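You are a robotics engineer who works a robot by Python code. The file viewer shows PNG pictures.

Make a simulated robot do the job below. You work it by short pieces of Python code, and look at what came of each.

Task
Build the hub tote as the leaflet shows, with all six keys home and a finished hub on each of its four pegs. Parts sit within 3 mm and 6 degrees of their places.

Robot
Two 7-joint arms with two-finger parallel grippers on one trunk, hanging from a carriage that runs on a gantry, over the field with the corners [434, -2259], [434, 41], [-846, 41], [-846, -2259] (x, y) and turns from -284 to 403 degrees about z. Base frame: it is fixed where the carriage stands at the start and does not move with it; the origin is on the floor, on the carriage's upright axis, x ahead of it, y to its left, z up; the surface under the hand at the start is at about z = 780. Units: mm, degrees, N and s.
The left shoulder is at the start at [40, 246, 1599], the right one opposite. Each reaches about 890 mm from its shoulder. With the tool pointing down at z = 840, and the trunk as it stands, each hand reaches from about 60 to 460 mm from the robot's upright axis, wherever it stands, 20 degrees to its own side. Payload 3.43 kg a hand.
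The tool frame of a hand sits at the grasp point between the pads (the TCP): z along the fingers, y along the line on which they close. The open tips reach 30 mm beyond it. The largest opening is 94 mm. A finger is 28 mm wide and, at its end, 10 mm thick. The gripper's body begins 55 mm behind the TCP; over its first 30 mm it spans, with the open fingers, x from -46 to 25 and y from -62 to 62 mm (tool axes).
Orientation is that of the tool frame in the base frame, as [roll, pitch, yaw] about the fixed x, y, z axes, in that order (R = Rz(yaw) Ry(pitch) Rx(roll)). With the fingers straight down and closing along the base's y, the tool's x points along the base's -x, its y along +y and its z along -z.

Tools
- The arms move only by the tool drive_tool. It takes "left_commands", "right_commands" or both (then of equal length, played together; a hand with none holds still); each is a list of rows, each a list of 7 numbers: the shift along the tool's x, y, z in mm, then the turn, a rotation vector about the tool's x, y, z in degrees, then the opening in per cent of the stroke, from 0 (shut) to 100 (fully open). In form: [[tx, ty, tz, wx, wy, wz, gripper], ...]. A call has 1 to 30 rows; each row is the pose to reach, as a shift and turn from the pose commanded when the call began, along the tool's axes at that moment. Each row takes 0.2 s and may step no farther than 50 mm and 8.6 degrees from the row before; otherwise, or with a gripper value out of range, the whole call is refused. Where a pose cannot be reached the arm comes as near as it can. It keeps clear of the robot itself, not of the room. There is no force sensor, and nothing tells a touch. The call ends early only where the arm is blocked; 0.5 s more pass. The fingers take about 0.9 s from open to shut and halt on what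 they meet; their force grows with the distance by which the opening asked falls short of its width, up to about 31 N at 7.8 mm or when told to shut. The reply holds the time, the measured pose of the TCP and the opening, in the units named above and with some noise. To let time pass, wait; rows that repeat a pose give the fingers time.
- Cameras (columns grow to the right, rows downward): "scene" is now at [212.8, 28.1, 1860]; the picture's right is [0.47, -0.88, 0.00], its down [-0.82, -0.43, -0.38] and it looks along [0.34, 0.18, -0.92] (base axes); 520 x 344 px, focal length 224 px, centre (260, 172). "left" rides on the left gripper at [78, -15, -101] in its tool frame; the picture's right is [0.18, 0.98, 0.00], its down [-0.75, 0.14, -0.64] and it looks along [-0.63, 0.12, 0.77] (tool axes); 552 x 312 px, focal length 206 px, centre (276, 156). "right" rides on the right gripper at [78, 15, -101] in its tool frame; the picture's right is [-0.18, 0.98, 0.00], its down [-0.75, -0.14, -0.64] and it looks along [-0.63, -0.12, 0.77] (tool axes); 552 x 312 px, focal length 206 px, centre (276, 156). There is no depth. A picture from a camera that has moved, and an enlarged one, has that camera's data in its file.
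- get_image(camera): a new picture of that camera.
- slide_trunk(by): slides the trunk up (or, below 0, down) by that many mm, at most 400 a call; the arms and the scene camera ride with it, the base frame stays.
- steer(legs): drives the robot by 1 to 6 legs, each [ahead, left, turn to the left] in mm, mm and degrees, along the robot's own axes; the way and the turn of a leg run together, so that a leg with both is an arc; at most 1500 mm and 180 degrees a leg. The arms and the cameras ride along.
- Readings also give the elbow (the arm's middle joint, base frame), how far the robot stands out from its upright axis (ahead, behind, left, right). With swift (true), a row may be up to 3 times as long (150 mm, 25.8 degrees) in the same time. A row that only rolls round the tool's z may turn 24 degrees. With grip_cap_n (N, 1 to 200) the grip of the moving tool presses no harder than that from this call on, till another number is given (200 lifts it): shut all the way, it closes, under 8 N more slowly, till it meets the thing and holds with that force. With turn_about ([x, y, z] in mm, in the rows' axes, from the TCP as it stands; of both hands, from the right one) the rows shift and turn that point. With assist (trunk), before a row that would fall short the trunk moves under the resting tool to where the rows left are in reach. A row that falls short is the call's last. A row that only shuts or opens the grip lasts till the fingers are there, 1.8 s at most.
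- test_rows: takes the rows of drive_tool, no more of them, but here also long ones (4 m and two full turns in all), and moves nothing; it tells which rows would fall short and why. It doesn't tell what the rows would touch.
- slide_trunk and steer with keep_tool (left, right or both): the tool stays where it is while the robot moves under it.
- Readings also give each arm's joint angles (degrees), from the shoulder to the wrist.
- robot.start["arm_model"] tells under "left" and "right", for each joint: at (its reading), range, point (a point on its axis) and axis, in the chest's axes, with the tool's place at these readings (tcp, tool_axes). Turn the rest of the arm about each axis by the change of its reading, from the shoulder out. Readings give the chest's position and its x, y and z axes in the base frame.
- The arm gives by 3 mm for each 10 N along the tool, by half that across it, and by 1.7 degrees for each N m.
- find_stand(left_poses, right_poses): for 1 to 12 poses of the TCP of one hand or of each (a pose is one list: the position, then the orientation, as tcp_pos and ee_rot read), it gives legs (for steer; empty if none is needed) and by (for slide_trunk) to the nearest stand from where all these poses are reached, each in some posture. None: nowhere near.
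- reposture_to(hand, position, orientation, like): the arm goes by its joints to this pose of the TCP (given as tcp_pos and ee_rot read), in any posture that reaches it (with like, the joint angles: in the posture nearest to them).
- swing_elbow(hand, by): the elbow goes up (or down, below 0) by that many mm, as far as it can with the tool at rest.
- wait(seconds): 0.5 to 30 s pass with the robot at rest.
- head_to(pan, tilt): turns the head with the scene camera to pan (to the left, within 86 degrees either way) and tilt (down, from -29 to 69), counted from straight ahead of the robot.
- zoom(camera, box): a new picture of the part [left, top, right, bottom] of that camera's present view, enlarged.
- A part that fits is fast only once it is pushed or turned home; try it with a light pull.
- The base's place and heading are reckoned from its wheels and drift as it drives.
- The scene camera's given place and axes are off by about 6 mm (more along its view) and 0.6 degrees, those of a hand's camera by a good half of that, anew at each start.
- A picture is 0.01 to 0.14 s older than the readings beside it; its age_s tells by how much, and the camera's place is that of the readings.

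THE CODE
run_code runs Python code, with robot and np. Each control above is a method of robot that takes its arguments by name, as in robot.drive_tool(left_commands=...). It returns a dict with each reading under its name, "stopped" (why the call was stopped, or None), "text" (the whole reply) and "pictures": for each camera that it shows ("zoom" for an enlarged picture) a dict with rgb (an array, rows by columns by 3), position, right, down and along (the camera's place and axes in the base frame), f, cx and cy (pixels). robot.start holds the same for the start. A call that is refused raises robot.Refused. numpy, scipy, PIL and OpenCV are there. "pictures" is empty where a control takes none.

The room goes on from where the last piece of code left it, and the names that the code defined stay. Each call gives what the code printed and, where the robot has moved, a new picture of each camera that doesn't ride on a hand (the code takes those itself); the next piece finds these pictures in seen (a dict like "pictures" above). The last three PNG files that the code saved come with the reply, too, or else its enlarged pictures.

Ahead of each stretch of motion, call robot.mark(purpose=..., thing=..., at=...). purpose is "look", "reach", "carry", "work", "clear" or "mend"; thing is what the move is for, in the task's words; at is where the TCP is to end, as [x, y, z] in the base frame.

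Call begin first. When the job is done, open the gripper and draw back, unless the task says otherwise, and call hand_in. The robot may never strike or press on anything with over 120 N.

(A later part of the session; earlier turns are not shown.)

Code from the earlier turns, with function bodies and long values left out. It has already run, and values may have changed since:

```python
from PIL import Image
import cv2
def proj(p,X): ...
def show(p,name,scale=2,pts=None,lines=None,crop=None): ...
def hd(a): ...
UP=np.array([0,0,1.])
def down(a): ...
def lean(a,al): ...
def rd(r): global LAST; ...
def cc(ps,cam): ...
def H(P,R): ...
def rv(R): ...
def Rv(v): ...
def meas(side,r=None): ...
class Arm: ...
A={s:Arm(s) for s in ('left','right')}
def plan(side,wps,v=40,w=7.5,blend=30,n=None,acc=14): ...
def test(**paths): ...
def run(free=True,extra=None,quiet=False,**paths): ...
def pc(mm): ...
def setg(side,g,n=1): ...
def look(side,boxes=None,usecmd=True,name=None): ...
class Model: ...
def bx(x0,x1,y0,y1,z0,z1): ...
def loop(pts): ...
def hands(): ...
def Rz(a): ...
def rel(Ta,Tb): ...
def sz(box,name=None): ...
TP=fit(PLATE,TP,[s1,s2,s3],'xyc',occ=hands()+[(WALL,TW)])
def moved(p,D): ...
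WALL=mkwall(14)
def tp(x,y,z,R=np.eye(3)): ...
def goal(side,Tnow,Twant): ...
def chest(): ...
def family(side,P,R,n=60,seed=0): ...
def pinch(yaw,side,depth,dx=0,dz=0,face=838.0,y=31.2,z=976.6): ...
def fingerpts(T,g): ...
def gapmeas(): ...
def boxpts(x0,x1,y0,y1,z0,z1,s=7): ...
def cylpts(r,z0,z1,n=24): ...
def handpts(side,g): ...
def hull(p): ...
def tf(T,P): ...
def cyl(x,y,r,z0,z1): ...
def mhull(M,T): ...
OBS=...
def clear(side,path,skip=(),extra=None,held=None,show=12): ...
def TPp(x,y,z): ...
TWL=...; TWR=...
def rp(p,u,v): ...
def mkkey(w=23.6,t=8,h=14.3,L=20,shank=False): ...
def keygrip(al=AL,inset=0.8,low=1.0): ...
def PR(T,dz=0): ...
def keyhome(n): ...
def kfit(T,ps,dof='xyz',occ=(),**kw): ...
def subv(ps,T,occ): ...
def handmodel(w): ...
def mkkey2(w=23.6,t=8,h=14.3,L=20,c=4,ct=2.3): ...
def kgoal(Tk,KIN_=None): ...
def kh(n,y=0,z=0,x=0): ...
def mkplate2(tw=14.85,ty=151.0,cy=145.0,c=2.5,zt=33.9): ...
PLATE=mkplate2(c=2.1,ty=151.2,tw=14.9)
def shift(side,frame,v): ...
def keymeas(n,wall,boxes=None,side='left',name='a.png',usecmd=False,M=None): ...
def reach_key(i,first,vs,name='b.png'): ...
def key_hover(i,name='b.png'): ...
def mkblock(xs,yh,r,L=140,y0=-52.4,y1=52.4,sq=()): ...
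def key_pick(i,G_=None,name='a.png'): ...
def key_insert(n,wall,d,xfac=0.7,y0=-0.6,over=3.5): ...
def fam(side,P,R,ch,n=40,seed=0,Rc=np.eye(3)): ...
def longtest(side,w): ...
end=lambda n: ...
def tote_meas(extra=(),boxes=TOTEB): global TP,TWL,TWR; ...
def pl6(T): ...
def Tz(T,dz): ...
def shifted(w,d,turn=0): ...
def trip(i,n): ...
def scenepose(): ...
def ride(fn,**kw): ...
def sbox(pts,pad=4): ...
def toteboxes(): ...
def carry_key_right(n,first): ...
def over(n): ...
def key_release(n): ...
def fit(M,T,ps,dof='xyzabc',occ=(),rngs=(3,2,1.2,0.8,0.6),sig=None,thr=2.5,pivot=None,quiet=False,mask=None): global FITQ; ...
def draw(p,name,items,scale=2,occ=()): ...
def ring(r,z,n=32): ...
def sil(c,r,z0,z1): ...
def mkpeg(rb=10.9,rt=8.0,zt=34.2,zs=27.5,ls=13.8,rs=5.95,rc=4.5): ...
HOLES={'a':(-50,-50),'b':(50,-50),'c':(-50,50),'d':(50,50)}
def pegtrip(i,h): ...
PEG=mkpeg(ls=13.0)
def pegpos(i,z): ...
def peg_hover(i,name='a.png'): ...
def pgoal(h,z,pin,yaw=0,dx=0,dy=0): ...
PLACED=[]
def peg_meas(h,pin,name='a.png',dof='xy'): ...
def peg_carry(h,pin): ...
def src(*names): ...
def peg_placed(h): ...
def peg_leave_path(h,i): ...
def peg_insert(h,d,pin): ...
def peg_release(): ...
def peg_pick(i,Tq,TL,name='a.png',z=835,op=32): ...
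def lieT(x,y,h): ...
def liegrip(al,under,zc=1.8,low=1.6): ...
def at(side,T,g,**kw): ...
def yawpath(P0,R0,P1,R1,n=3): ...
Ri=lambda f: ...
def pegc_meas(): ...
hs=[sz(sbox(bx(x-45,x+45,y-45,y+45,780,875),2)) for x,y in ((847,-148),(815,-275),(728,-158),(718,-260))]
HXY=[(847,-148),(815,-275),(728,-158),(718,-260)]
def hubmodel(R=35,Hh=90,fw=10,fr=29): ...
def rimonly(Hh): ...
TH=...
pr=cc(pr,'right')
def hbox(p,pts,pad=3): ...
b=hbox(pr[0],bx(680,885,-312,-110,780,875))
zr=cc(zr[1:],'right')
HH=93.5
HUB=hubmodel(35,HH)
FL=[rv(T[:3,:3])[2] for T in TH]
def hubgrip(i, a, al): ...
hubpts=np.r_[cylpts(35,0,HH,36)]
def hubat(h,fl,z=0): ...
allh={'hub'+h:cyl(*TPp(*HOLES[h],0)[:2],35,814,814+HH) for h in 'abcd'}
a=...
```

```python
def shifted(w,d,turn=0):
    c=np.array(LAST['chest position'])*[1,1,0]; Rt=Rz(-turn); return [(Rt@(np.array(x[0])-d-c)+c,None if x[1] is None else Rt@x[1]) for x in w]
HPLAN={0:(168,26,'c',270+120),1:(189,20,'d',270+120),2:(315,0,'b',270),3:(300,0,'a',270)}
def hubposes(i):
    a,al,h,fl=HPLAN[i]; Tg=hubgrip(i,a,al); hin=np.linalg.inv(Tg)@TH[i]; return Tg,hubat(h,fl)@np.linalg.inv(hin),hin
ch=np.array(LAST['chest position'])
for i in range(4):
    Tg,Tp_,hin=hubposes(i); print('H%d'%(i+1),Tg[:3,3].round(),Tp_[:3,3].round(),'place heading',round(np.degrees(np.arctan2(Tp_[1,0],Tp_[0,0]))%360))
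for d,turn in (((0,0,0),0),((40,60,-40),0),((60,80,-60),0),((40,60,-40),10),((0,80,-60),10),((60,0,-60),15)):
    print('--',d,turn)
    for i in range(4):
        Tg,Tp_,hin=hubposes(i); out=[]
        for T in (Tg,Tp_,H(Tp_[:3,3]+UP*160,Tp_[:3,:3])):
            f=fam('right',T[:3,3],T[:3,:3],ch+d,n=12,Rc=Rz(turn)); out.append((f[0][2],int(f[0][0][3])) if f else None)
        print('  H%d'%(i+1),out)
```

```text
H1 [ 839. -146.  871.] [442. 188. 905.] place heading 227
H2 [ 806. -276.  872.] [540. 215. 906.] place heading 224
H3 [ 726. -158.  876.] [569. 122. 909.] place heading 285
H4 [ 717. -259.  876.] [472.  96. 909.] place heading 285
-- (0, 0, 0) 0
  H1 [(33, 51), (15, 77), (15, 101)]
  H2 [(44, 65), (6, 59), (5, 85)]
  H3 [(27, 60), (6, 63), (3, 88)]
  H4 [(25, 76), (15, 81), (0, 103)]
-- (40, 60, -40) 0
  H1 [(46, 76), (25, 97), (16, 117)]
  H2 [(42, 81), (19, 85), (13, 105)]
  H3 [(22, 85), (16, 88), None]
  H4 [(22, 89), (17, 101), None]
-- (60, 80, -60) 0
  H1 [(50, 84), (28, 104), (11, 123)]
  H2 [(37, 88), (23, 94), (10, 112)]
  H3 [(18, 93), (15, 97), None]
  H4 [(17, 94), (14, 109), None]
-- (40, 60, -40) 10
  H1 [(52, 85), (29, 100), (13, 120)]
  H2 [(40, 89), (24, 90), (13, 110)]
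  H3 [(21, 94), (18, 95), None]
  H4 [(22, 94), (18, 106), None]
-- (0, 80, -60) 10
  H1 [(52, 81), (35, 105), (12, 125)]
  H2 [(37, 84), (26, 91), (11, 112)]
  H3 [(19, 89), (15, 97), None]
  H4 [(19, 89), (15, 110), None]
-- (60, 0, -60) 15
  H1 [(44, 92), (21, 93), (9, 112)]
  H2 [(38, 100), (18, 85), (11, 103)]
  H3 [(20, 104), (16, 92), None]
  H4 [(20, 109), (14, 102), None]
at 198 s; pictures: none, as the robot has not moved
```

```python
P=A['left'].P; R0=A['left'].R; Rf=down(78); Ri=lambda f: Rv(rv(Rf@R0.T)*f)@R0
w=[(P+UP*45-hd(25)*12,None,pc(33)),(TPp(-100,55,215),Ri(0.15),pc(36)),(TPp(-85,170,250),Ri(0.6)),(np.array([460,385,1020]),Rf)]
g0=A['left'].g; A['left'].g=pc(33)
pl=plan('left',w,v=[25,38,38,38],blend=[25,35,35,0],acc=10,w=8); m=clear('left',pl,show=30); ok=test(left=pl); A['left'].g=g0
for d,turn in (((35,75,-25),12),((35,75,0),12),((20,75,-15),18)):
    print('--',d,turn)
    for i in range(4):
        Tg,Tp_,hin=hubposes(i); out=[]
        for T in (Tg,Tp_,H(Tp_[:3,3]+UP*130,Tp_[:3,:3])):
            f=fam('right',T[:3,3],T[:3,:3],ch+d,n=12,Rc=Rz(turn)); out.append((f[0][2],f[0][0].astype(int).tolist()) if f else None)
        print('  H%d'%(i+1),out)
    for P_,R_ in ((TPp(96,0,82),down(285)),(TPp(96,0,82),lean(285,15)),(TPp(96,0,180),lean(285,15)),(TPp(-96,0,82),lean(285,15)),(TPp(0,-141,190),lean(285,15))):
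        f=fam('right',P_,R_,ch+d,n=12,Rc=Rz(turn)); print('   ',P_.round(),(f[0][2],f[0][0].astype(int).tolist()) if f else None)
```

```text
clear(23 rows): fing-plate 2@1, fing-pinc 5@1, body-wallL 23@1, fing-wallL 28@6
test: every row is in reach
-- (35, 75, -25) 12
  H1 [(54, [15, 33, -39, 84, -23, -61, 86]), (31, [29, 8, -105, 100, -5, -76, 78]), (20, [20, 9, -88, 118, -12, -95, 68])]
  H2 [(42, [-4, 20, 10, 86, -42, -57, 39]), (28, [15, 5, -74, 91, -10, -76, 52]), (19, [11, 1, -66, 109, -4, -96, 39])]
  H3 [(23, [-4, 0, 11, 93, -38, -90, -96]), (20, [-1, 1, -46, 96, -5, -95, -41]), None]
  H4 [(30, [47, 59, -88, 93, -54, -22, 8]), (20, [-8, 9, -55, 106, -15, -95, -22]), None]
    [601. 182. 862.] (16, [21, -7, -50, 65, -59, -77, 14])
    [601. 182. 862.] (25, [27, 4, -62, 72, -59, -51, 25])
    [601. 182. 960.] (10, [-4, -13, -34, 96, 0, -92, -60])
    [415. 133. 862.] (37, [15, 15, -79, 97, -47, -62, 35])
    [544.  21. 970.] (19, [-23, 1, -31, 123, 26, -96, -91])
-- (35, 75, 0) 12
  H1 [(56, [18, 33, -45, 79, -20, -57, 88]), (30, [32, 7, -108, 96, -8, -72, 85]), (24, [22, 10, -91, 115, -12, -91, 71])]
  H2 [(46, [-4, 23, 5, 82, -38, -52, 38]), (28, [18, 5, -77, 87, -13, -71, 59]), (23, [11, 2, -67, 106, -5, -92, 41])]
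  H3 [(28, [-2, 5, 8, 87, -48, -84, -82]), (23, [-1, 0, -44, 91, -19, -91, -30]), (4, [1, -1, -48, 110, 0, -111, -45])]
  H4 [(35, [49, 57, -94, 89, -49, -20, 7]), (24, [-7, 9, -55, 102, -19, -91, -18]), (3, [-5, 8, -59, 121, -2, -112, -32])]
    [601. 182. 862.] (17, [33, -6, -70, 56, -63, -57, 33])
    [601. 182. 862.] (27, [30, 4, -70, 67, -54, -44, 26])
    [601. 182. 960.] (11, [6, -12, -25, 83, -73, -84, 6])
    [415. 133. 862.] (37, [17, 14, -84, 93, -41, -58, 33])
    [544.  21. 970.] (17, [-28, -6, -21, 120, 4, -92, -81])
-- (20, 75, -15) 18
  H1 [(56, [9, 35, -32, 84, -21, -59, 86]), (35, [30, 12, -103, 100, -5, -75, 82]), (21, [20, 12, -86, 119, -11, -94, 70])]
  H2 [(44, [-4, 48, -16, 86, -40, -38, 74]), (32, [25, 9, -76, 90, -35, -71, 86]), (20, [11, 5, -63, 110, -2, -95, 39])]
  H3 [(25, [-3, 2, 19, 90, -57, -87, -79]), (22, [-3, 1, -38, 97, -14, -93, -35]), (1, [2, 2, -46, 114, 8, -114, -48])]
  H4 [(38, [53, 64, -101, 93, -46, -18, 12]), (22, [-10, 8, -45, 105, -33, -93, -8]), (1, [-5, 10, -57, 125, 4, -114, -33])]
    [601. 182. 862.] (20, [19, -3, -45, 67, -56, -76, 12])
    [601. 182. 862.] (27, [16, 4, -44, 74, -55, -60, 9])
    [601. 182. 960.] (11, [-5, -12, -28, 97, 1, -91, -62])
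    [415. 133. 862.] (41, [12, 18, -76, 98, -42, -61, 32])
    [544.  21. 970.] (19, [-28, -4, -21, 124, 18, -94, -89])
at 198 s; pictures: scene
```

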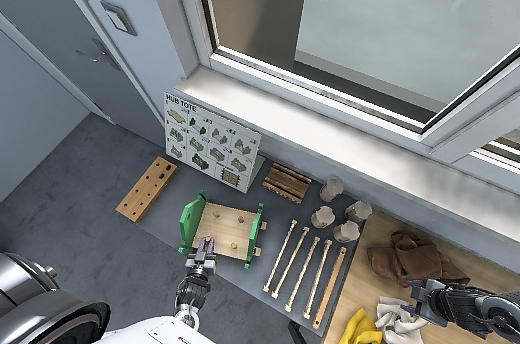

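```python
robot.mark(purpose='clear',thing='peg',at=[460.,385.,1020.])
T=H(A['left'].P+UP*2.2,A['left'].R); run(left=[(T,0),(T,pc(33))],free=False)
pl=plan('left',w,v=[25,38,38,38],blend=[25,35,35,0],acc=10,w=8); run(left=pl)
robot.mark(purpose='reach',thing='hub',at=[float(v) for v in hubposes(1)[0][:3,3]])
ride(robot.steer,legs=[[54,68,15]])
print(LAST['robot x, y, heading'],LAST['chest position'])
ss=tote_meas(boxes=toteboxes())
s=sz(sbox(tf(TP,bx(-116,116,-150,150,0,130)),2)); draw(s,'a.png',[(PLATE,TP)]+[(PEG,T) for T in PLACED],occ=[(WALL,TWL),(WALL,TWR)]);
```

```text
left n 2 cmd [426.  183.4 844.3] dev [-0.5  1.2  0.7] [-0.09  0.18 -0.12] w 32.4 q [-37.0, 16.7, -42.9, 89.9, 61.8, -6.5, 30.3] chz 1464.2
left n 23 cmd [ 460.  385. 1020.] dev [-0.6 -1.   0.5] [-0.15  0.24  0.3 ] w 36.4 q [-49.0, 123.7, -20.6, 128.2, -14.8, -15.4, 24.6] chz 1460.9
ride [ 29.3 129.1   0. ] 14.92 None [292.7, 20.8, 1461.4]
   left [ 383.6  499.9 1020. ] [ 0.4  0.2 -1.3] [-49.0, 123.7, -20.6, 128.2, -14.8, -15.4, 24.6]
   right [ 725.6 -278.2  975.7] [ 0.4 -1.1 -0.4] [82.1, 69.1, -124.4, 107.9, -50.3, -14.8, 34.5]
[290.4, 19.4, 14.9] [292.7, 20.8, 1461.4]
plate moved (array([-0.27, -0.41,  0.  ]), array([0.  , 0.  , 0.01]))
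  wall (array([ -0.34, 118.37,   0.  ]), array([0.09, 0.  , 0.1 ]))
  wall (array([   0.71, -116.82,    0.  ]), array([ 0.05, -0.  , -0.06]))
at 205 s; pictures: scene, a.png
```

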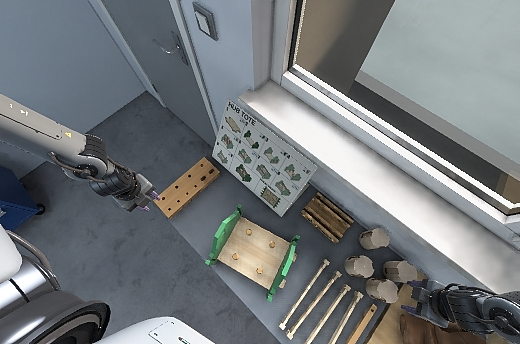

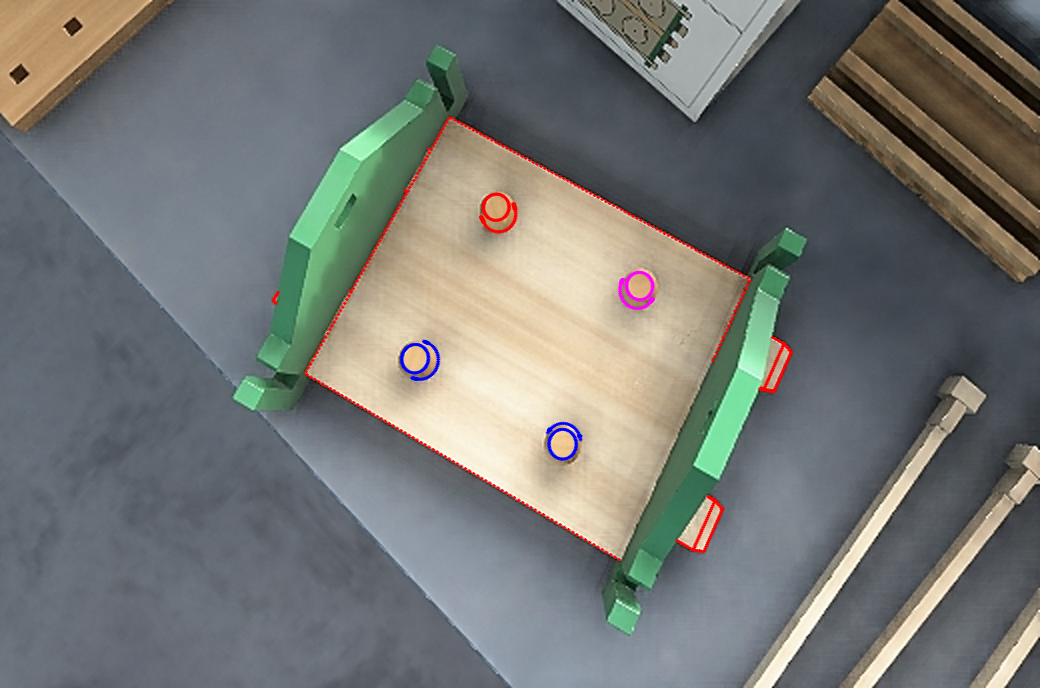

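```python
PLACED[:]=[tp(*HOLES[h],34) for h in 'abdc']
hs2=[sz(sbox(bx(T[0,3]-40,T[0,3]+40,T[1,3]-40,T[1,3]+40,780,875),2)) for T in TH]
for i in range(4):
    oc=[(HUB(hs2[i],TH[j]),TH[j]) for j in range(4) if j!=i]+hands()
    TH[i]=fit(HUB,TH[i],[hs2[i]],'xyc',occ=oc,rngs=(2,1.2,0.8,0.6))
def hub_reach(i,via=(),hov=42):
    Tg,Tp_,hin=hubposes(i); return list(via)+[(Tg[:3,3]+UP*(hov+35)-Tg[:3,2]*10,Tg[:3,:3],pc(86)),(Tg[:3,3]+UP*hov,Tg[:3,:3])]
def hub_carry(i,hin,P0=None,R0=None,exitw=(),xm=None,zb=185,tilt=0):
    a,al,h,fl=HPLAN[i]; x,y=HOLES[h]; xm=np.sign(x)*68 if xm is None else xm
    def G(T,tl=0):
        T=T@np.linalg.inv(hin); return (T[:3,3],Rv(TP[:3,0]*(-tl))@T[:3,:3])
    w=list(exitw); Rf=G(hubat(h,fl))[1]; R0=w[-1][1]; Ri=lambda f: Rv(rv(Rf@R0.T)*f)@R0
    Pq=G(tp(xm,-175,zb,Rz(fl)))[0]; w+=[(Pq,Rv(TP[:3,0]*tilt)@Ri(0.75)),(G(tp(x*1.15,min(y,-45),zb,Rz(fl)))[0],Rv(TP[:3,0]*tilt)@Rf)]
    return w+[G(hubat(h,fl,75)),G(hubat(h,fl,39))]
i=1; Tg,Tp_,hin=hubposes(i)
w=hub_reach(i); pl=plan('right',w,v=[30,16],blend=[20,0],acc=10,w=8); clear('right',pl,show=30); test(right=pl)
w2=hub_carry(i,hin,exitw=[(Tg[:3,3]+UP*60,Tg[:3,:3]),(Tg[:3,3]+[-25,10,135],Tg[:3,:3])])
print(longtest('right',[x[:2] for x in w]+[PR(Tg)]+w2+[PR(Tp_)]))
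```

```text
fit xyc [-0.14 -0.5   0.22] sd [0.04 0.03 0.18] n 296 med 0.12
fit xyc [-0.21 -0.41 -0.01] sd [0.03 0.03 0.18] n 295 med 0.07
fit xyc [ 0.14 -0.47 -0.06] sd [0.04 0.03 0.17] n 326 med 0.13
fit xyc [ 0.3  -0.39  0.  ] sd [0.03 0.03 0.18] n 336 med 0.12
clear(19 rows): fing-H2 8@19, body-sill 21@16
test: every row is in reach
every row is in reach
at 205 s; pictures: scene, 984_zoom.png, 986_zoom.png, 988_zoom.png
```

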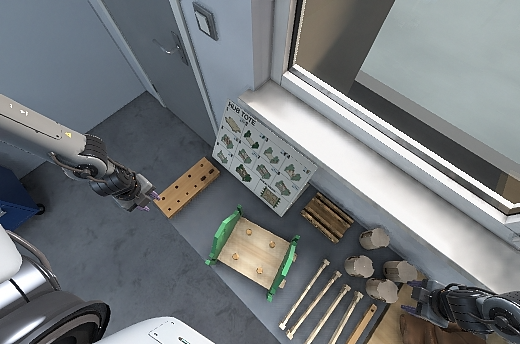

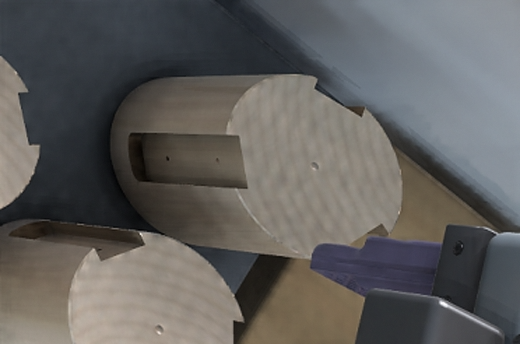

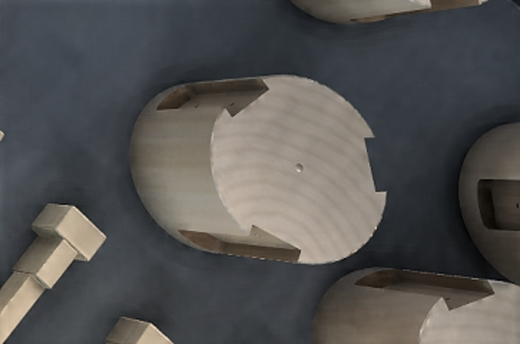

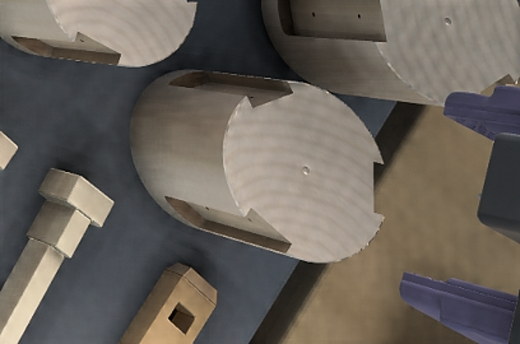

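```python
w=[(Tg[:3,3]+[-22,0,78],Tg[:3,:3],pc(86)),(Tg[:3,3]+UP*40,Tg[:3,:3])]
pl=plan('right',w,v=[30,16],blend=[18,0],acc=10,w=8); m=clear('right',pl,show=32); assert m>5
robot.mark(purpose='reach',thing='hub',at=[float(v) for v in Tg[:3,3]])
run(right=pl)
def hub_hover(i,name='a.png'):
    zl,TL=look('right',[[170,0,382,200]]); q=cc(zl[1:],'right')
    oc=[(HUB(q[0],TH[j]),TH[j]) for j in range(4) if j!=i and 'H%d'%(j+1) in OBS]+hands()
    T=fit(HUB,TH[i],q,'xyzc',occ=oc,rngs=(3,2,1.2,0.7,0.5),sig=[3,3,0.7,2]); draw(q[0],name,[(HUB,T)],occ=oc); return T,TL
Tq,TL=hub_hover(i)
s=sz(sbox(bx(640,900,-360,-200,800,1150),2),'b.png')
```

```text
clear(19 rows): fing-H2 8@19, body-sill 27@19
right n 19 cmd [ 805.9 -276.2  912.1] dev [-0.3 -0.2  0.2] [-0.06 -0.21  0.07] w 91.2 q [63.8, 65.4, -116.0, 95.2, -22.0, -24.3, 115.3] chz 1463.7
fit xyzc [-0.65  0.39  0.49 -0.06] sd [0.09 0.04 0.1  0.22] n 240 med 0.12
at 210 s; pictures: scene, a.png, b.png
```

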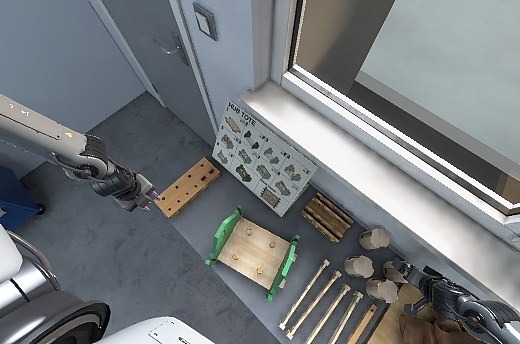

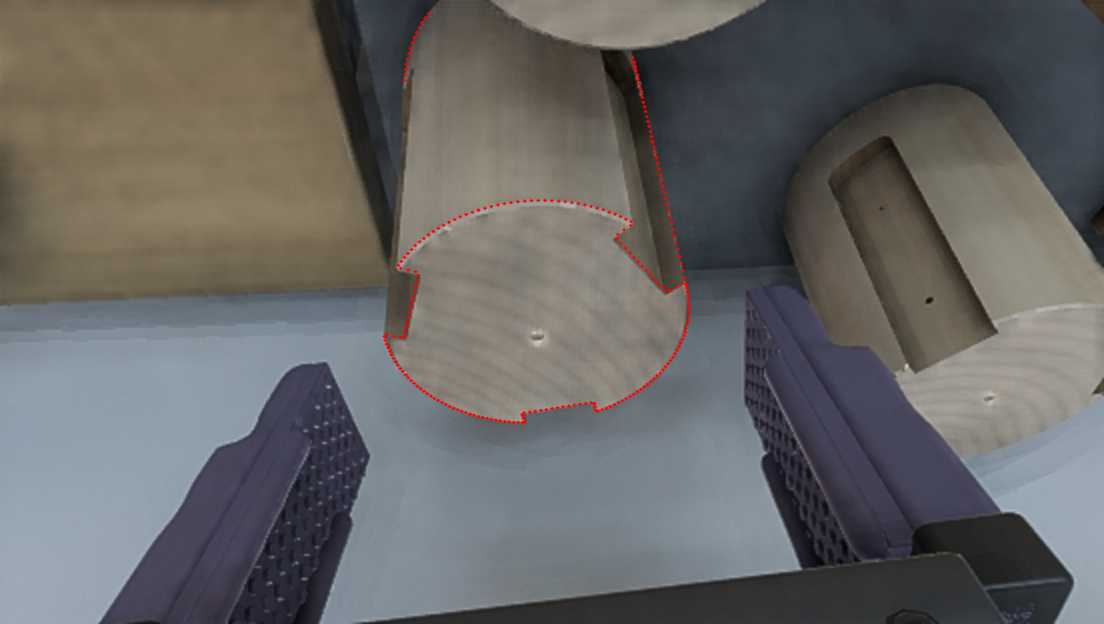

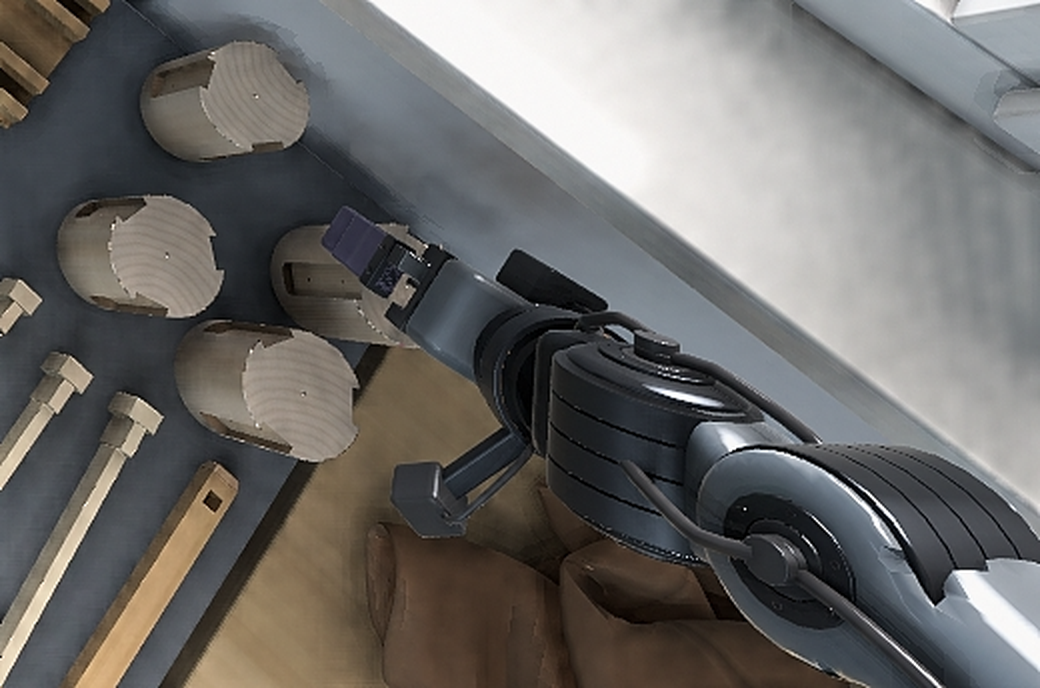

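```python
def hub_pick(i,Tq,TL,name='a.png'):
    Tg,Tp_,hin=hubposes(i); Tq=Tq.copy(); Tw=Tq@np.linalg.inv(hin); P=A['right'].P+Tw[:3,3]-TL[:3,3]
    run(right=plan('right',[(P,Tg[:3,:3])],v=12,acc=7),free=False)
    run(right=setg('right',0),free=False); assert 66<LAST['right_grip_width']<72
    zl,TL=look('right',[[170,20,382,215]]); q=cc(zl[1:],'right'); OBS.pop('H%d'%(i+1))
    oc=[(HUB(q[0],TH[j]),TH[j]) for j in range(4) if 'H%d'%(j+1) in OBS]+hands()
    T=fit(HUB,Tq,q,'xyzabc',occ=oc,rngs=(2,1.2,0.7,0.5),sig=[3,3,0.7,0.5,0.5,2],pivot=(0,0,80)); draw(q[0],name,[(HUB,T)],occ=oc)
    h2=np.linalg.inv(TL)@T; print('in hand',rel(hin,h2)); return h2
HIN=hub_pick(i,Tq,TL)
P=A['right'].P
w2=hub_carry(i,HIN,exitw=[(P+UP*60,Tg[:3,:3]),(P+[-25,10,135],Tg[:3,:3])])
pl=plan('right',w2,v=[22,32,38,38,32,16],blend=[25,35,35,35,25,0],acc=10); m=clear('right',pl,held=tf(HIN,hubpts),show=28,skip=[('bench','held')]); ok=test(right=pl)
```

```text
right n 6 cmd [ 805.3 -275.7  872.7] dev [ 0.4 -0.2 -0.1] [-0.06 -0.21  0.07] w 85.2 q [58.8, 60.7, -115.9, 88.2, -17.2, -22.7, 114.6] chz 1463.7
right n 1 cmd [ 805.3 -275.7  872.7] dev [ 0.7 -1.2  0.8] [-0.15 -0.23  0.13] w 72.4 q [58.9, 60.8, -115.9, 88.4, -17.3, -22.8, 114.6] chz 1463.7
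Traceback (most recent call last):
  File "code138", line 9, in <module>
    HIN=hub_pick(i,Tq,TL)
  File "code138", line 4, in hub_pick
    run(right=setg('right',0),free=False); assert 66<LAST['right_grip_width']<72
                                                  ^^^^^^^^^^^^^^^^^^^^^^^^^^^^^^
AssertionError
at 213 s; pictures: scene
```

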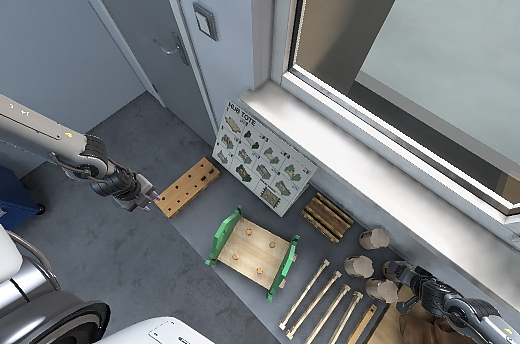

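```python
zl,TL=look('right',[[170,20,382,215],[170,110,260,200],[300,85,390,175]]); q=cc(zl[1:],'right')
oc=[(HUB(q[0],TH[j]),TH[j]) for j in range(4) if j!=i]+hands()
T=fit(HUB,Tq,q[:1],'xyzabc',occ=oc,rngs=(2,1.2,0.7,0.5),sig=[3,3,0.7,0.5,0.5,2],pivot=(0,0,80)); draw(q[0],'a.png',[(HUB,T)],occ=oc)
print(rel(hin,np.linalg.inv(TL)@T)); show(q[1],'b.png'); show(q[2],'c.png')
```

```text
fit xyzabc [ 1.73 -0.65 -0.65 -0.03  0.49 -0.05] sd [0.13 0.05 0.09 0.07 0.07 0.32] n 182 med 0.08
(array([ 0.18,  0.04, -1.05]), array([ 0.15,  0.72, -0.23]))
at 213 s; pictures: a.png, b.png, c.png
```

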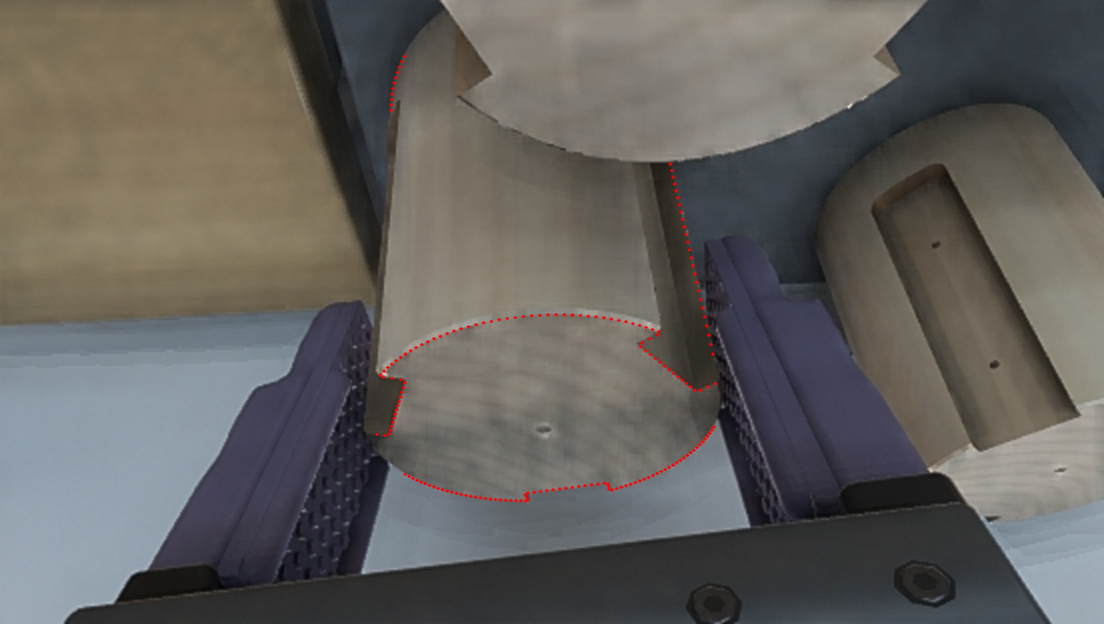

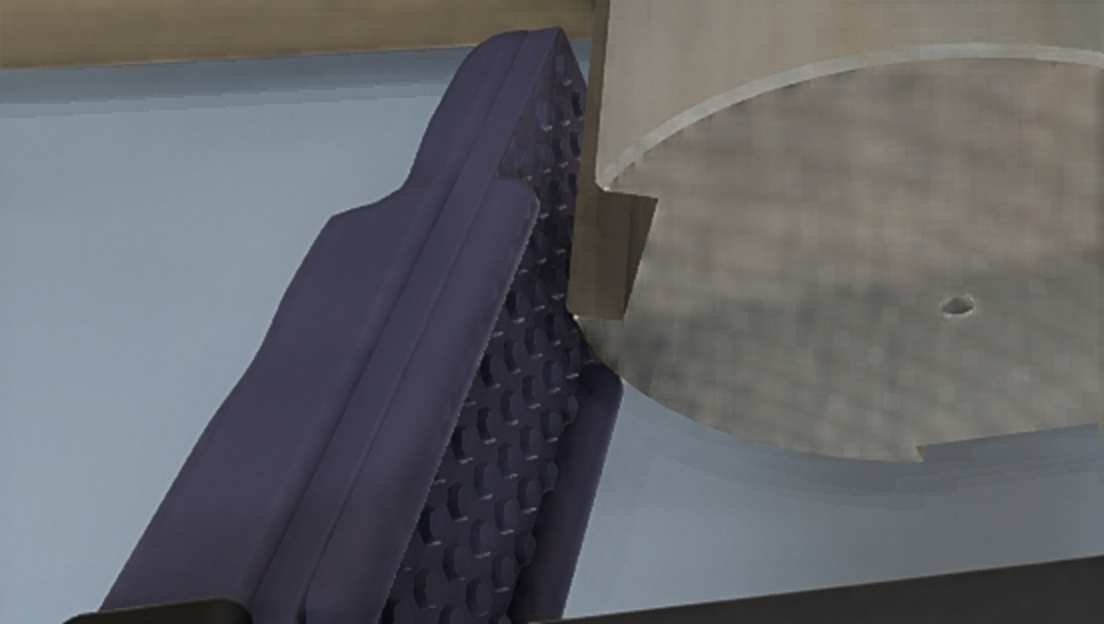

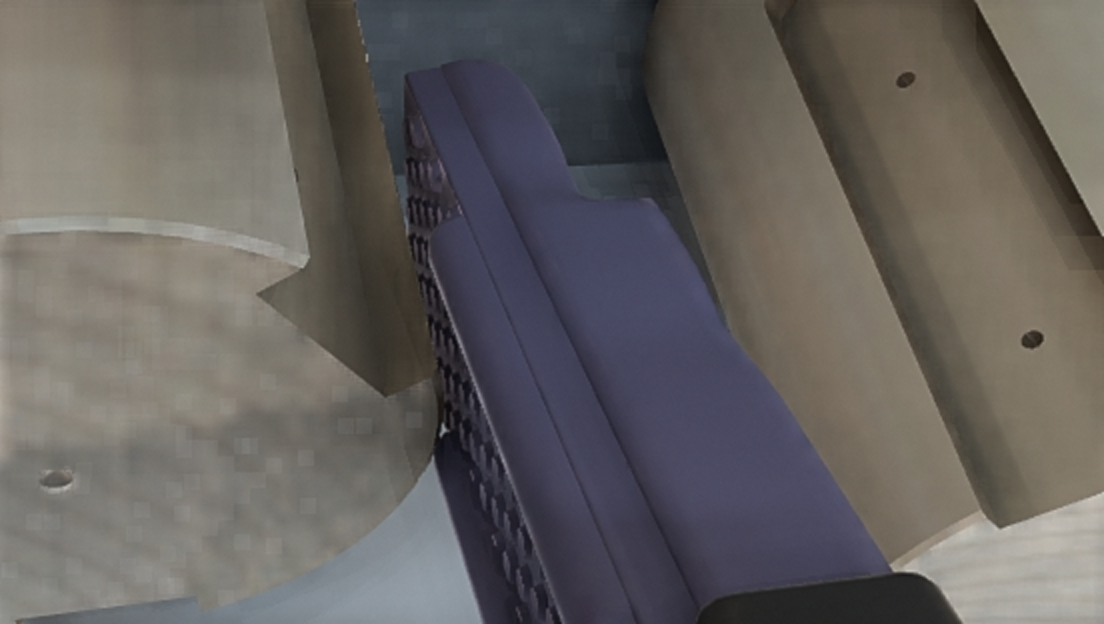

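```python
def hubgrip(i,a,al):
    R=lean(a,al); return H(TH[i][:3,3]+UP*(HH-10.2)-16*R[:,2],R)
def hub_inhand(i,Tq,name='a.png'):
    Tg,Tp_,hin=hubposes(i)
    zl,TL=look('right',[[170,20,382,215]]); q=cc(zl[1:],'right'); OBS.pop('H%d'%(i+1),None)
    oc=[(HUB(q[0],TH[j]),TH[j]) for j in range(4) if 'H%d'%(j+1) in OBS]+hands()
    T=fit(HUB,Tq,q,'xyzabc',occ=oc,rngs=(2,1.2,0.7,0.5),sig=[3,3,0.7,0.5,0.5,2],pivot=(0,0,80)); draw(q[0],name,[(HUB,T)],occ=oc)
    h2=np.linalg.inv(TL)@T; print('in hand',rel(hin,h2)); return h2
robot.mark(purpose='mend',thing='hub',at=[float(v) for v in A['right'].P+UP*5])
run(right=setg('right',pc(79)),free=False)
run(right=plan('right',[(A['right'].P+UP*5,None)],v=6),free=False)
run(right=setg('right',0),free=False)
HIN=hub_inhand(i,T)
P=A['right'].P
w2=hub_carry(i,HIN,exitw=[(P+UP*60,Tg[:3,:3]),(P+[-25,10,135],Tg[:3,:3])])
pl=plan('right',w2,v=[22,32,38,38,32,16],blend=[25,35,35,35,25,0],acc=10); m=clear('right',pl,held=tf(HIN,hubpts),show=28,skip=[('bench','held')]); ok=test(right=pl)
```

```text
right n 1 cmd [ 805.3 -275.7  872.7] dev [ 0.7 -1.2  0.8] [-0.15 -0.23  0.13] w 78.5 q [58.9, 60.8, -115.9, 88.4, -17.3, -22.8, 114.6] chz 1463.7
right n 2 cmd [ 805.3 -275.7  877.7] dev [ 1.4 -0.7 -1.6] [-0.15 -0.23  0.13] w 78.5 q [59.2, 61.4, -115.7, 89.2, -17.8, -23.1, 114.5] chz 1463.7
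right n 1 cmd [ 805.3 -275.7  877.7] dev [ 1.5 -0.8 -1.5] [-0.15 -0.23  0.13] w 69.3 q [59.3, 61.4, -115.7, 89.2, -17.8, -23.1, 114.5] chz 1463.7
fit xyzabc [ 0.14  0.5  -0.43 -0.09  0.06  0.37] sd [0.13 0.05 0.09 0.07 0.07 0.25] n 179 med 0.08
in hand (array([0.26, 0.06, 0.82]), array([0.13, 0.75, 0.12]))
clear(26 rows): held-wallR -5@17, held-H4 11@6, fing-wallL 14@24, body-sill 22@5, held-pind 23@24, held-wallL 26@24, fing-H4 27@1
test: every row is in reach
at 216 s; pictures: scene, a.png
```

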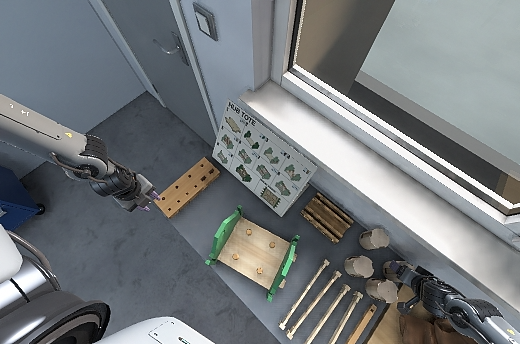

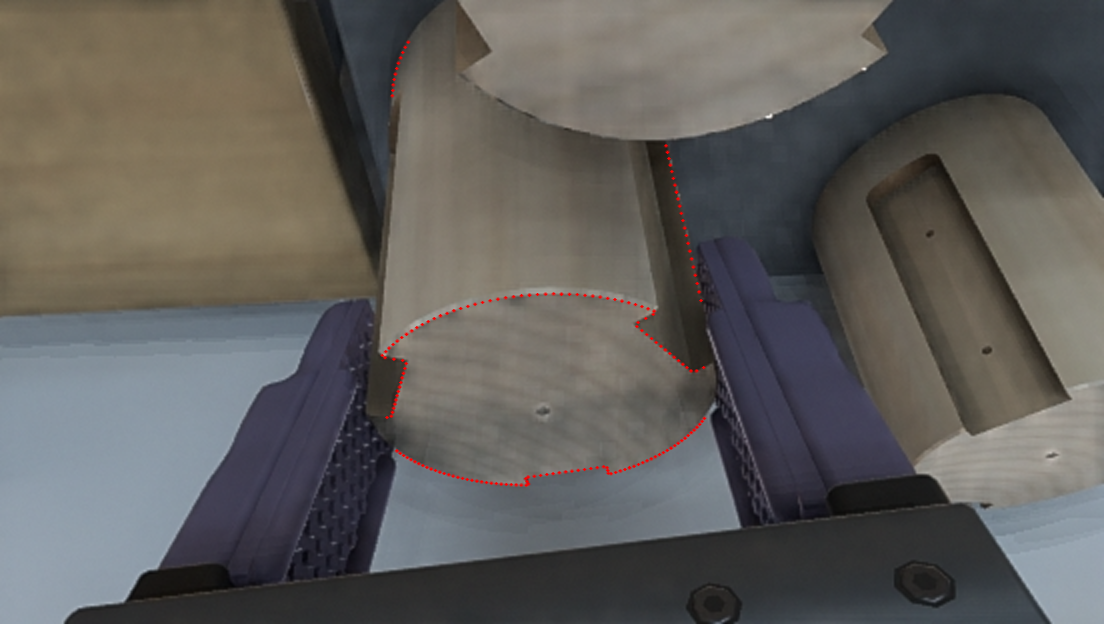

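```python
def hub_inhand(i,Tq,name='a.png'):
    Tg,Tp_,hin=hubposes(i)
    zl,TL=look('right',[[170,20,382,215]]); q=cc(zl[1:],'right'); OBS.pop('H%d'%(i+1),None)
    oc=[(HUB(q[0],TH[j]),TH[j]) for j in range(4) if 'H%d'%(j+1) in OBS]+hands()
    T0=H([Tq[0,3],Tq[1,3],780],Rz(rv(Tq[:3,:3])[2]))
    T=fit(HUB,T0,q,'xyzc',occ=oc,rngs=(2,1.2,0.7,0.5),sig=[3,3,0.3,2]); draw(q[0],name,[(HUB,T)],occ=oc)
    h2=np.linalg.inv(TL)@T; print('in hand',rel(hin,h2)); return h2
HIN=hub_inhand(i,T)
def hub_carry(i,hin,exitw=(),xm=88,zb=184,tilt=0):
    a,al,h,fl=HPLAN[i]; x,y=HOLES[h]; xm=np.sign(x)*xm
    def G(T): T=T@np.linalg.inv(hin); return (T[:3,3],T[:3,:3])
    w=list(exitw); Rf=G(hubat(h,fl))[1]; R0=w[-1][1]; Ri=lambda f: Rv(rv(Rf@R0.T)*f)@R0; Rt=Rv(TP[:3,0]*tilt)
    w+=[(G(tp(xm,-190,zb,Rz(fl)))[0],Rt@Ri(0.75)),(G(tp(xm*0.95,-42,zb,Rz(fl)))[0],Rt@Rf)]
    return w+[G(hubat(h,fl,80)),G(hubat(h,fl,39))]
w2=hub_carry(i,HIN,exitw=[(P+UP*75+[0,0,0],Tg[:3,:3]),(P+[-18,25,140],Tg[:3,:3])])
pl=plan('right',w2,v=[22,32,38,38,32,16],blend=[25,30,35,30,25,0],acc=10); m=clear('right',pl,held=tf(HIN,hubpts),show=28,skip=[('bench','held')]); ok=test(right=pl)
```

```text
fit xyzc [ 1.54  0.51 -0.99  0.44] sd [0.13 0.05 0.09 0.21] n 179 med 0.11
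in hand (array([1.74, 0.19, 0.41]), array([0.25, 0.19, 0.19]))
clear(26 rows): held-wallR 13@17, fing-wallL 14@24, body-sill 17@5, held-H4 18@6, held-pind 23@25, held-wallL 26@24, fing-H4 27@1
test: every row is in reach
at 216 s; pictures: scene, a.png
```

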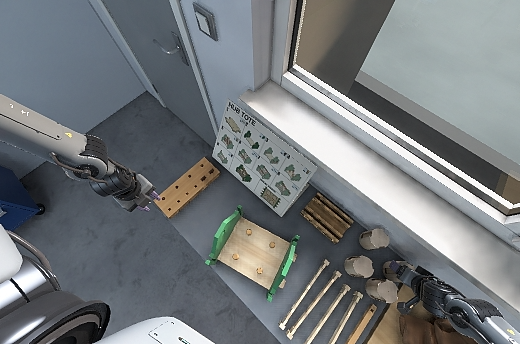

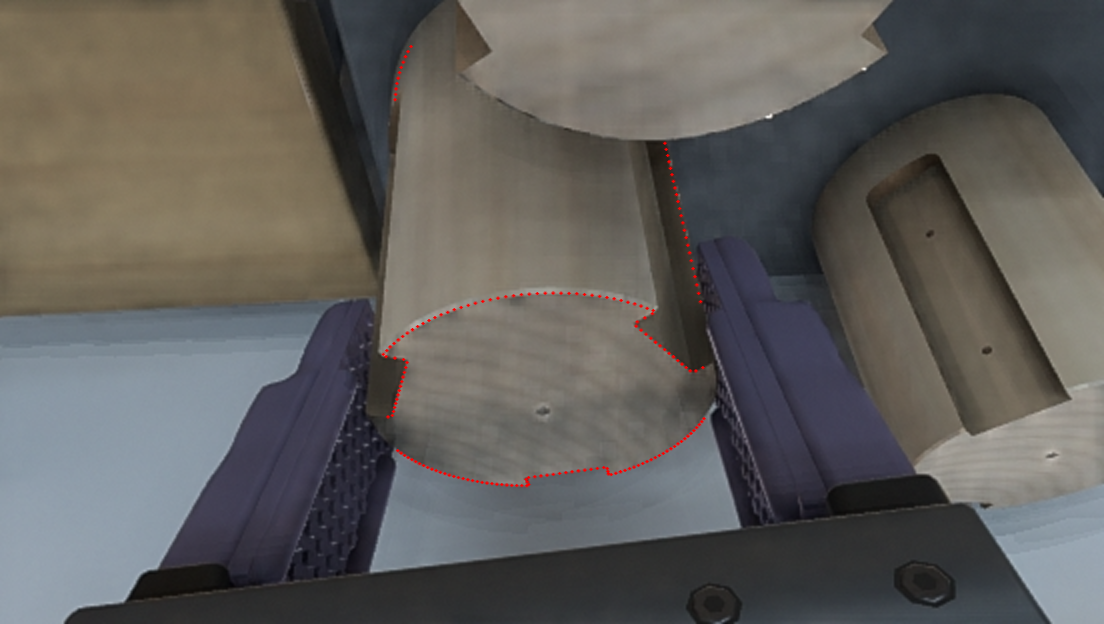

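```python
def hubmodel(R=35,Hh=94,c=0.9,fw=10,fr=29):
    def outline(R,z,full=True):
        a0=np.degrees(np.arcsin(fw/R)); xe=np.sqrt(R*R-fw*fw); ed=[]
        for k in range(3):
            Rk=Rz(120*k); arc=[(R*np.cos(np.radians(a)),R*np.sin(np.radians(a)),z) for a in np.linspace(a0,120-a0,15)]
            pts=([(xe,-fw,z),(fr,-fw,z),(fr,fw,z)] if full else [])+arc; pts=[tuple(Rk@np.array(p)) for p in pts]; ed+=list(zip(pts[:-1],pts[1:]))
        return ed
    top=outline(R-c,Hh); outer=outline(R,Hh-c,False); a0=np.degrees(np.arcsin(fw/R))
    def M(p,T):
        cm=tf(np.linalg.inv(T),[p['position']])[0]; ed=top+loop(ring(R,c,48))
        ed=ed+[e for e in outer if np.dot(np.array(e[0])[:2],cm[:2]-np.array(e[0])[:2])>0.3*R*np.linalg.norm(cm[:2])]
        for e in sil(cm,R,c,Hh-c):
            a=(np.degrees(np.arctan2(e[0][1],e[0][0]))+60)%120-60
            if abs(a)>a0+2: ed.append(e)
        return Model([ring(R,c,48)+ring(R,Hh-c,48)+ring(R-c,Hh,48)],ed,step=1.5)
    return M
zl,TL=look('right',[[170,20,382,215],[215,125,340,200]]); q=cc(zl[1:],'right')
T=TL@HIN
for Hh,c in ((93.5,0.9),(94,0.9),(94.5,0.9),(95,0.9),(94,0.7),(94,1.2)):
    M=hubmodel(35,Hh,c); oc=[(M(q[0],TH[j]),TH[j]) for j in (0,2,3)]+hands()
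    T0=H([T[0,3],T[1,3],780],Rz(rv(T[:3,:3])[2])); T1=fit(M,T0,q,'xyzc',occ=oc,rngs=(1.5,1,0.6,0.4),sig=[3,3,1,2],quiet=True); f1=FITQ
    o=[]
    for j in (0,2,3):
        fit(M,TH[j],[hs[j],hs2[j]],'xyc',occ=[(M(q[0],TH[k]),TH[k]) for k in range(4) if k!=j],rngs=(1.5,1,0.7),quiet=True); o.append(round(FITQ[1],2))
    print(Hh,c,T1[:3,3].round(2),f1,o,rel(hin,np.linalg.inv(TL)@T1)[0])
```

```text
93.5 0.9 [ 811.62 -275.12  780.05] (265, 0.16113926822610083) [0.29, 0.32, 0.38] [ 0.21  0.16 -4.75]
94 0.9 [ 811.68 -275.06  779.53] (264, 0.16715316881146056) [0.26, 0.3, 0.32] [ 0.28  0.22 -5.27]
94.5 0.9 [ 811.81 -274.98  779.  ] (256, 0.1561131081058545) [0.21, 0.27, 0.26] [ 0.41  0.27 -5.8 ]
95 0.9 [ 812.35 -274.85  778.29] (246, 0.1333220105578347) [0.18, 0.25, 0.23] [ 0.97  0.32 -6.5 ]
94 0.7 [ 811.59 -275.07  779.47] (265, 0.10297147904647182) [0.24, 0.29, 0.28] [ 0.19  0.22 -5.33]
94 1.2 [ 811.98 -274.88  779.63] (240, 0.12210895036290798) [0.31, 0.25, 0.29] [ 0.6   0.34 -5.17]
at 216 s; pictures: 1017_zoom.png, 1018_zoom.png
```

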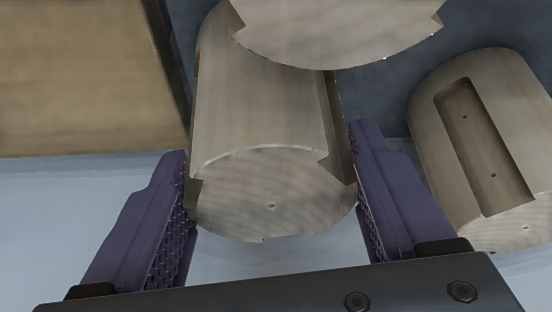

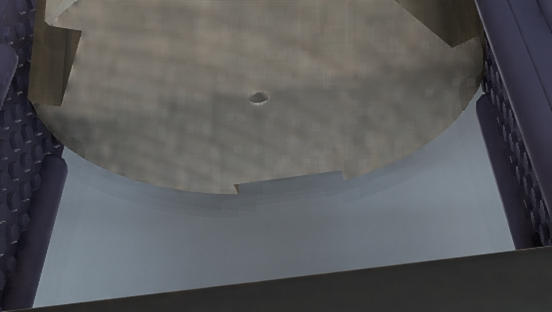

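```python
HUBC=hubmodel(35,93.6,0.7)
def hub_inhand(i,Tq,name='a.png'):
    Tg,Tp_,hin=hubposes(i)
    zl,TL=look('right',[[170,20,382,215]]); q=cc(zl[1:],'right'); OBS.pop('H%d'%(i+1),None)
    oc=[(HUB(q[0],TH[j]),TH[j]) for j in range(4) if 'H%d'%(j+1) in OBS]+hands()
    T0=H([Tq[0,3],Tq[1,3],780],Rz(rv(Tq[:3,:3])[2]))
    T=fit(HUB,T0,q,'xyzc',occ=oc,rngs=(2,1.2),sig=[3,3,0.5,2],quiet=True); T=fit(HUBC,T,q,'xyzc',occ=oc,rngs=(1.2,0.8,0.5,0.4),sig=[3,3,0.5,2]); draw(q[0],name,[(HUBC,T)],occ=oc)
    h2=np.linalg.inv(TL)@T; print('in hand',rel(hin,h2)); return h2
HIN=np.linalg.inv(TL)@H([811.6,-275.1,779.9],T1[:3,:3])
HUBSON=[]
def hub_meas(i,hin,name='a.png'):
    a,al,h,fl=HPLAN[i]
    zl,TL=look('right',[[170,20,382,215],[0,0,276,200],[276,0,552,200]]); q=cc(zl[1:],'right')
    oh=[(HUB(q[0],T),T) for T in HUBSON]; pg=[(PEG(q[0],T),T) for T in PLACED]
    T=fit(HUBC,TL@hin,q[:1],'xyzabc',occ=hands()+oh,rngs=(1.5,1,0.6,0.4),quiet=True,sig=[1,1,1,0.5,0.5,1],pivot=(0,0,80)); f1=FITQ
    oc=hands()+[(HUB(q[0],T),T),(WALL,TWL),(WALL,TWR)]+pg+oh
    Tp=fit(PLATE,TP,q,'xyzc',occ=oc,rngs=(2.5,1.5,1,0.6,0.4),quiet=True,sig=[2,2,0.7,0.2]); fq=FITQ
    d=(np.linalg.inv(Tp)@T)[:3,3]-[*HOLES[h],34]; print('plate seen',rel(TP,Tp)[0],fq,'hub in hand',rel(TL@hin,T),f1,'\n hub vs peg',d.round(2),'tilt',rv((np.linalg.inv(Tp@H((0,0,0),Rz(fl)))@T)[:3,:3]).round(1),'by readings',((np.linalg.inv(TP)@meas('right')@hin)[:3,3]-[*HOLES[h],34]).round(2))
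    draw(q[0],name,[(HUBC,T),(PLATE,Tp)]+[(PEG,Tp@np.linalg.inv(TP)@X) for X in PLACED],occ=hands()+oh+[(WALL,TWL),(WALL,TWR)]); return d
w2=hub_carry(i,HIN,exitw=[(P+UP*75,Tg[:3,:3]),(P+[-18,25,140],Tg[:3,:3])],xm=92,zb=187)
pl=plan('right',w2,v=[22,32,38,38,32,16],blend=[25,30,35,30,25,0],acc=10); m=clear('right',pl,held=tf(HIN,hubpts),show=28,skip=[('bench','held')]); assert m>10 and test(right=pl)
robot.mark(purpose='carry',thing='hub',at=[float(v) for v in (hubat('d',30)@np.linalg.inv(HIN))[:3,3]])
run(right=pl)
d=hub_meas(i,HIN)
s=sz(sbox(tf(TP,bx(-20,116,-20,130,0,170)),2)); draw(s,'b.png',[(HUB,A['right'].T@HIN),(PLATE,TP)],occ=hands()+[(WALL,TWL),(WALL,TWR)]);
```

```text
clear(26 rows): fing-wallL 14@24, body-sill 17@5, held-H4 18@6, held-wallR 18@17, held-pind 23@25, held-wallL 26@24, fing-H4 27@1, body-wallL 28@26
test: every row is in reach
right n 26 cmd [539.  214.1 949.8] dev [ 0.7 -0.5 -1.1] [ 0.06 -0.37 -0.13] w 69.3 q [60.1, -6.1, -112.1, 90.9, -61.4, -48.7, 151.8] chz 1463.1
plate seen [ 0.42 -0.37 -0.23] (161, 0.044321159407650954) hub in hand (array([-1.04,  0.19,  0.25]), array([-0.04,  0.91, -0.3 ])) (204, 0.10590785078384428) 
 hub vs peg [-0.76  0.05 38.43] tilt [-0.2  0.6 -0.2] by readings [ 1.22 -0.74 37.92]
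at 222 s; pictures: scene, a.png, b.png
```

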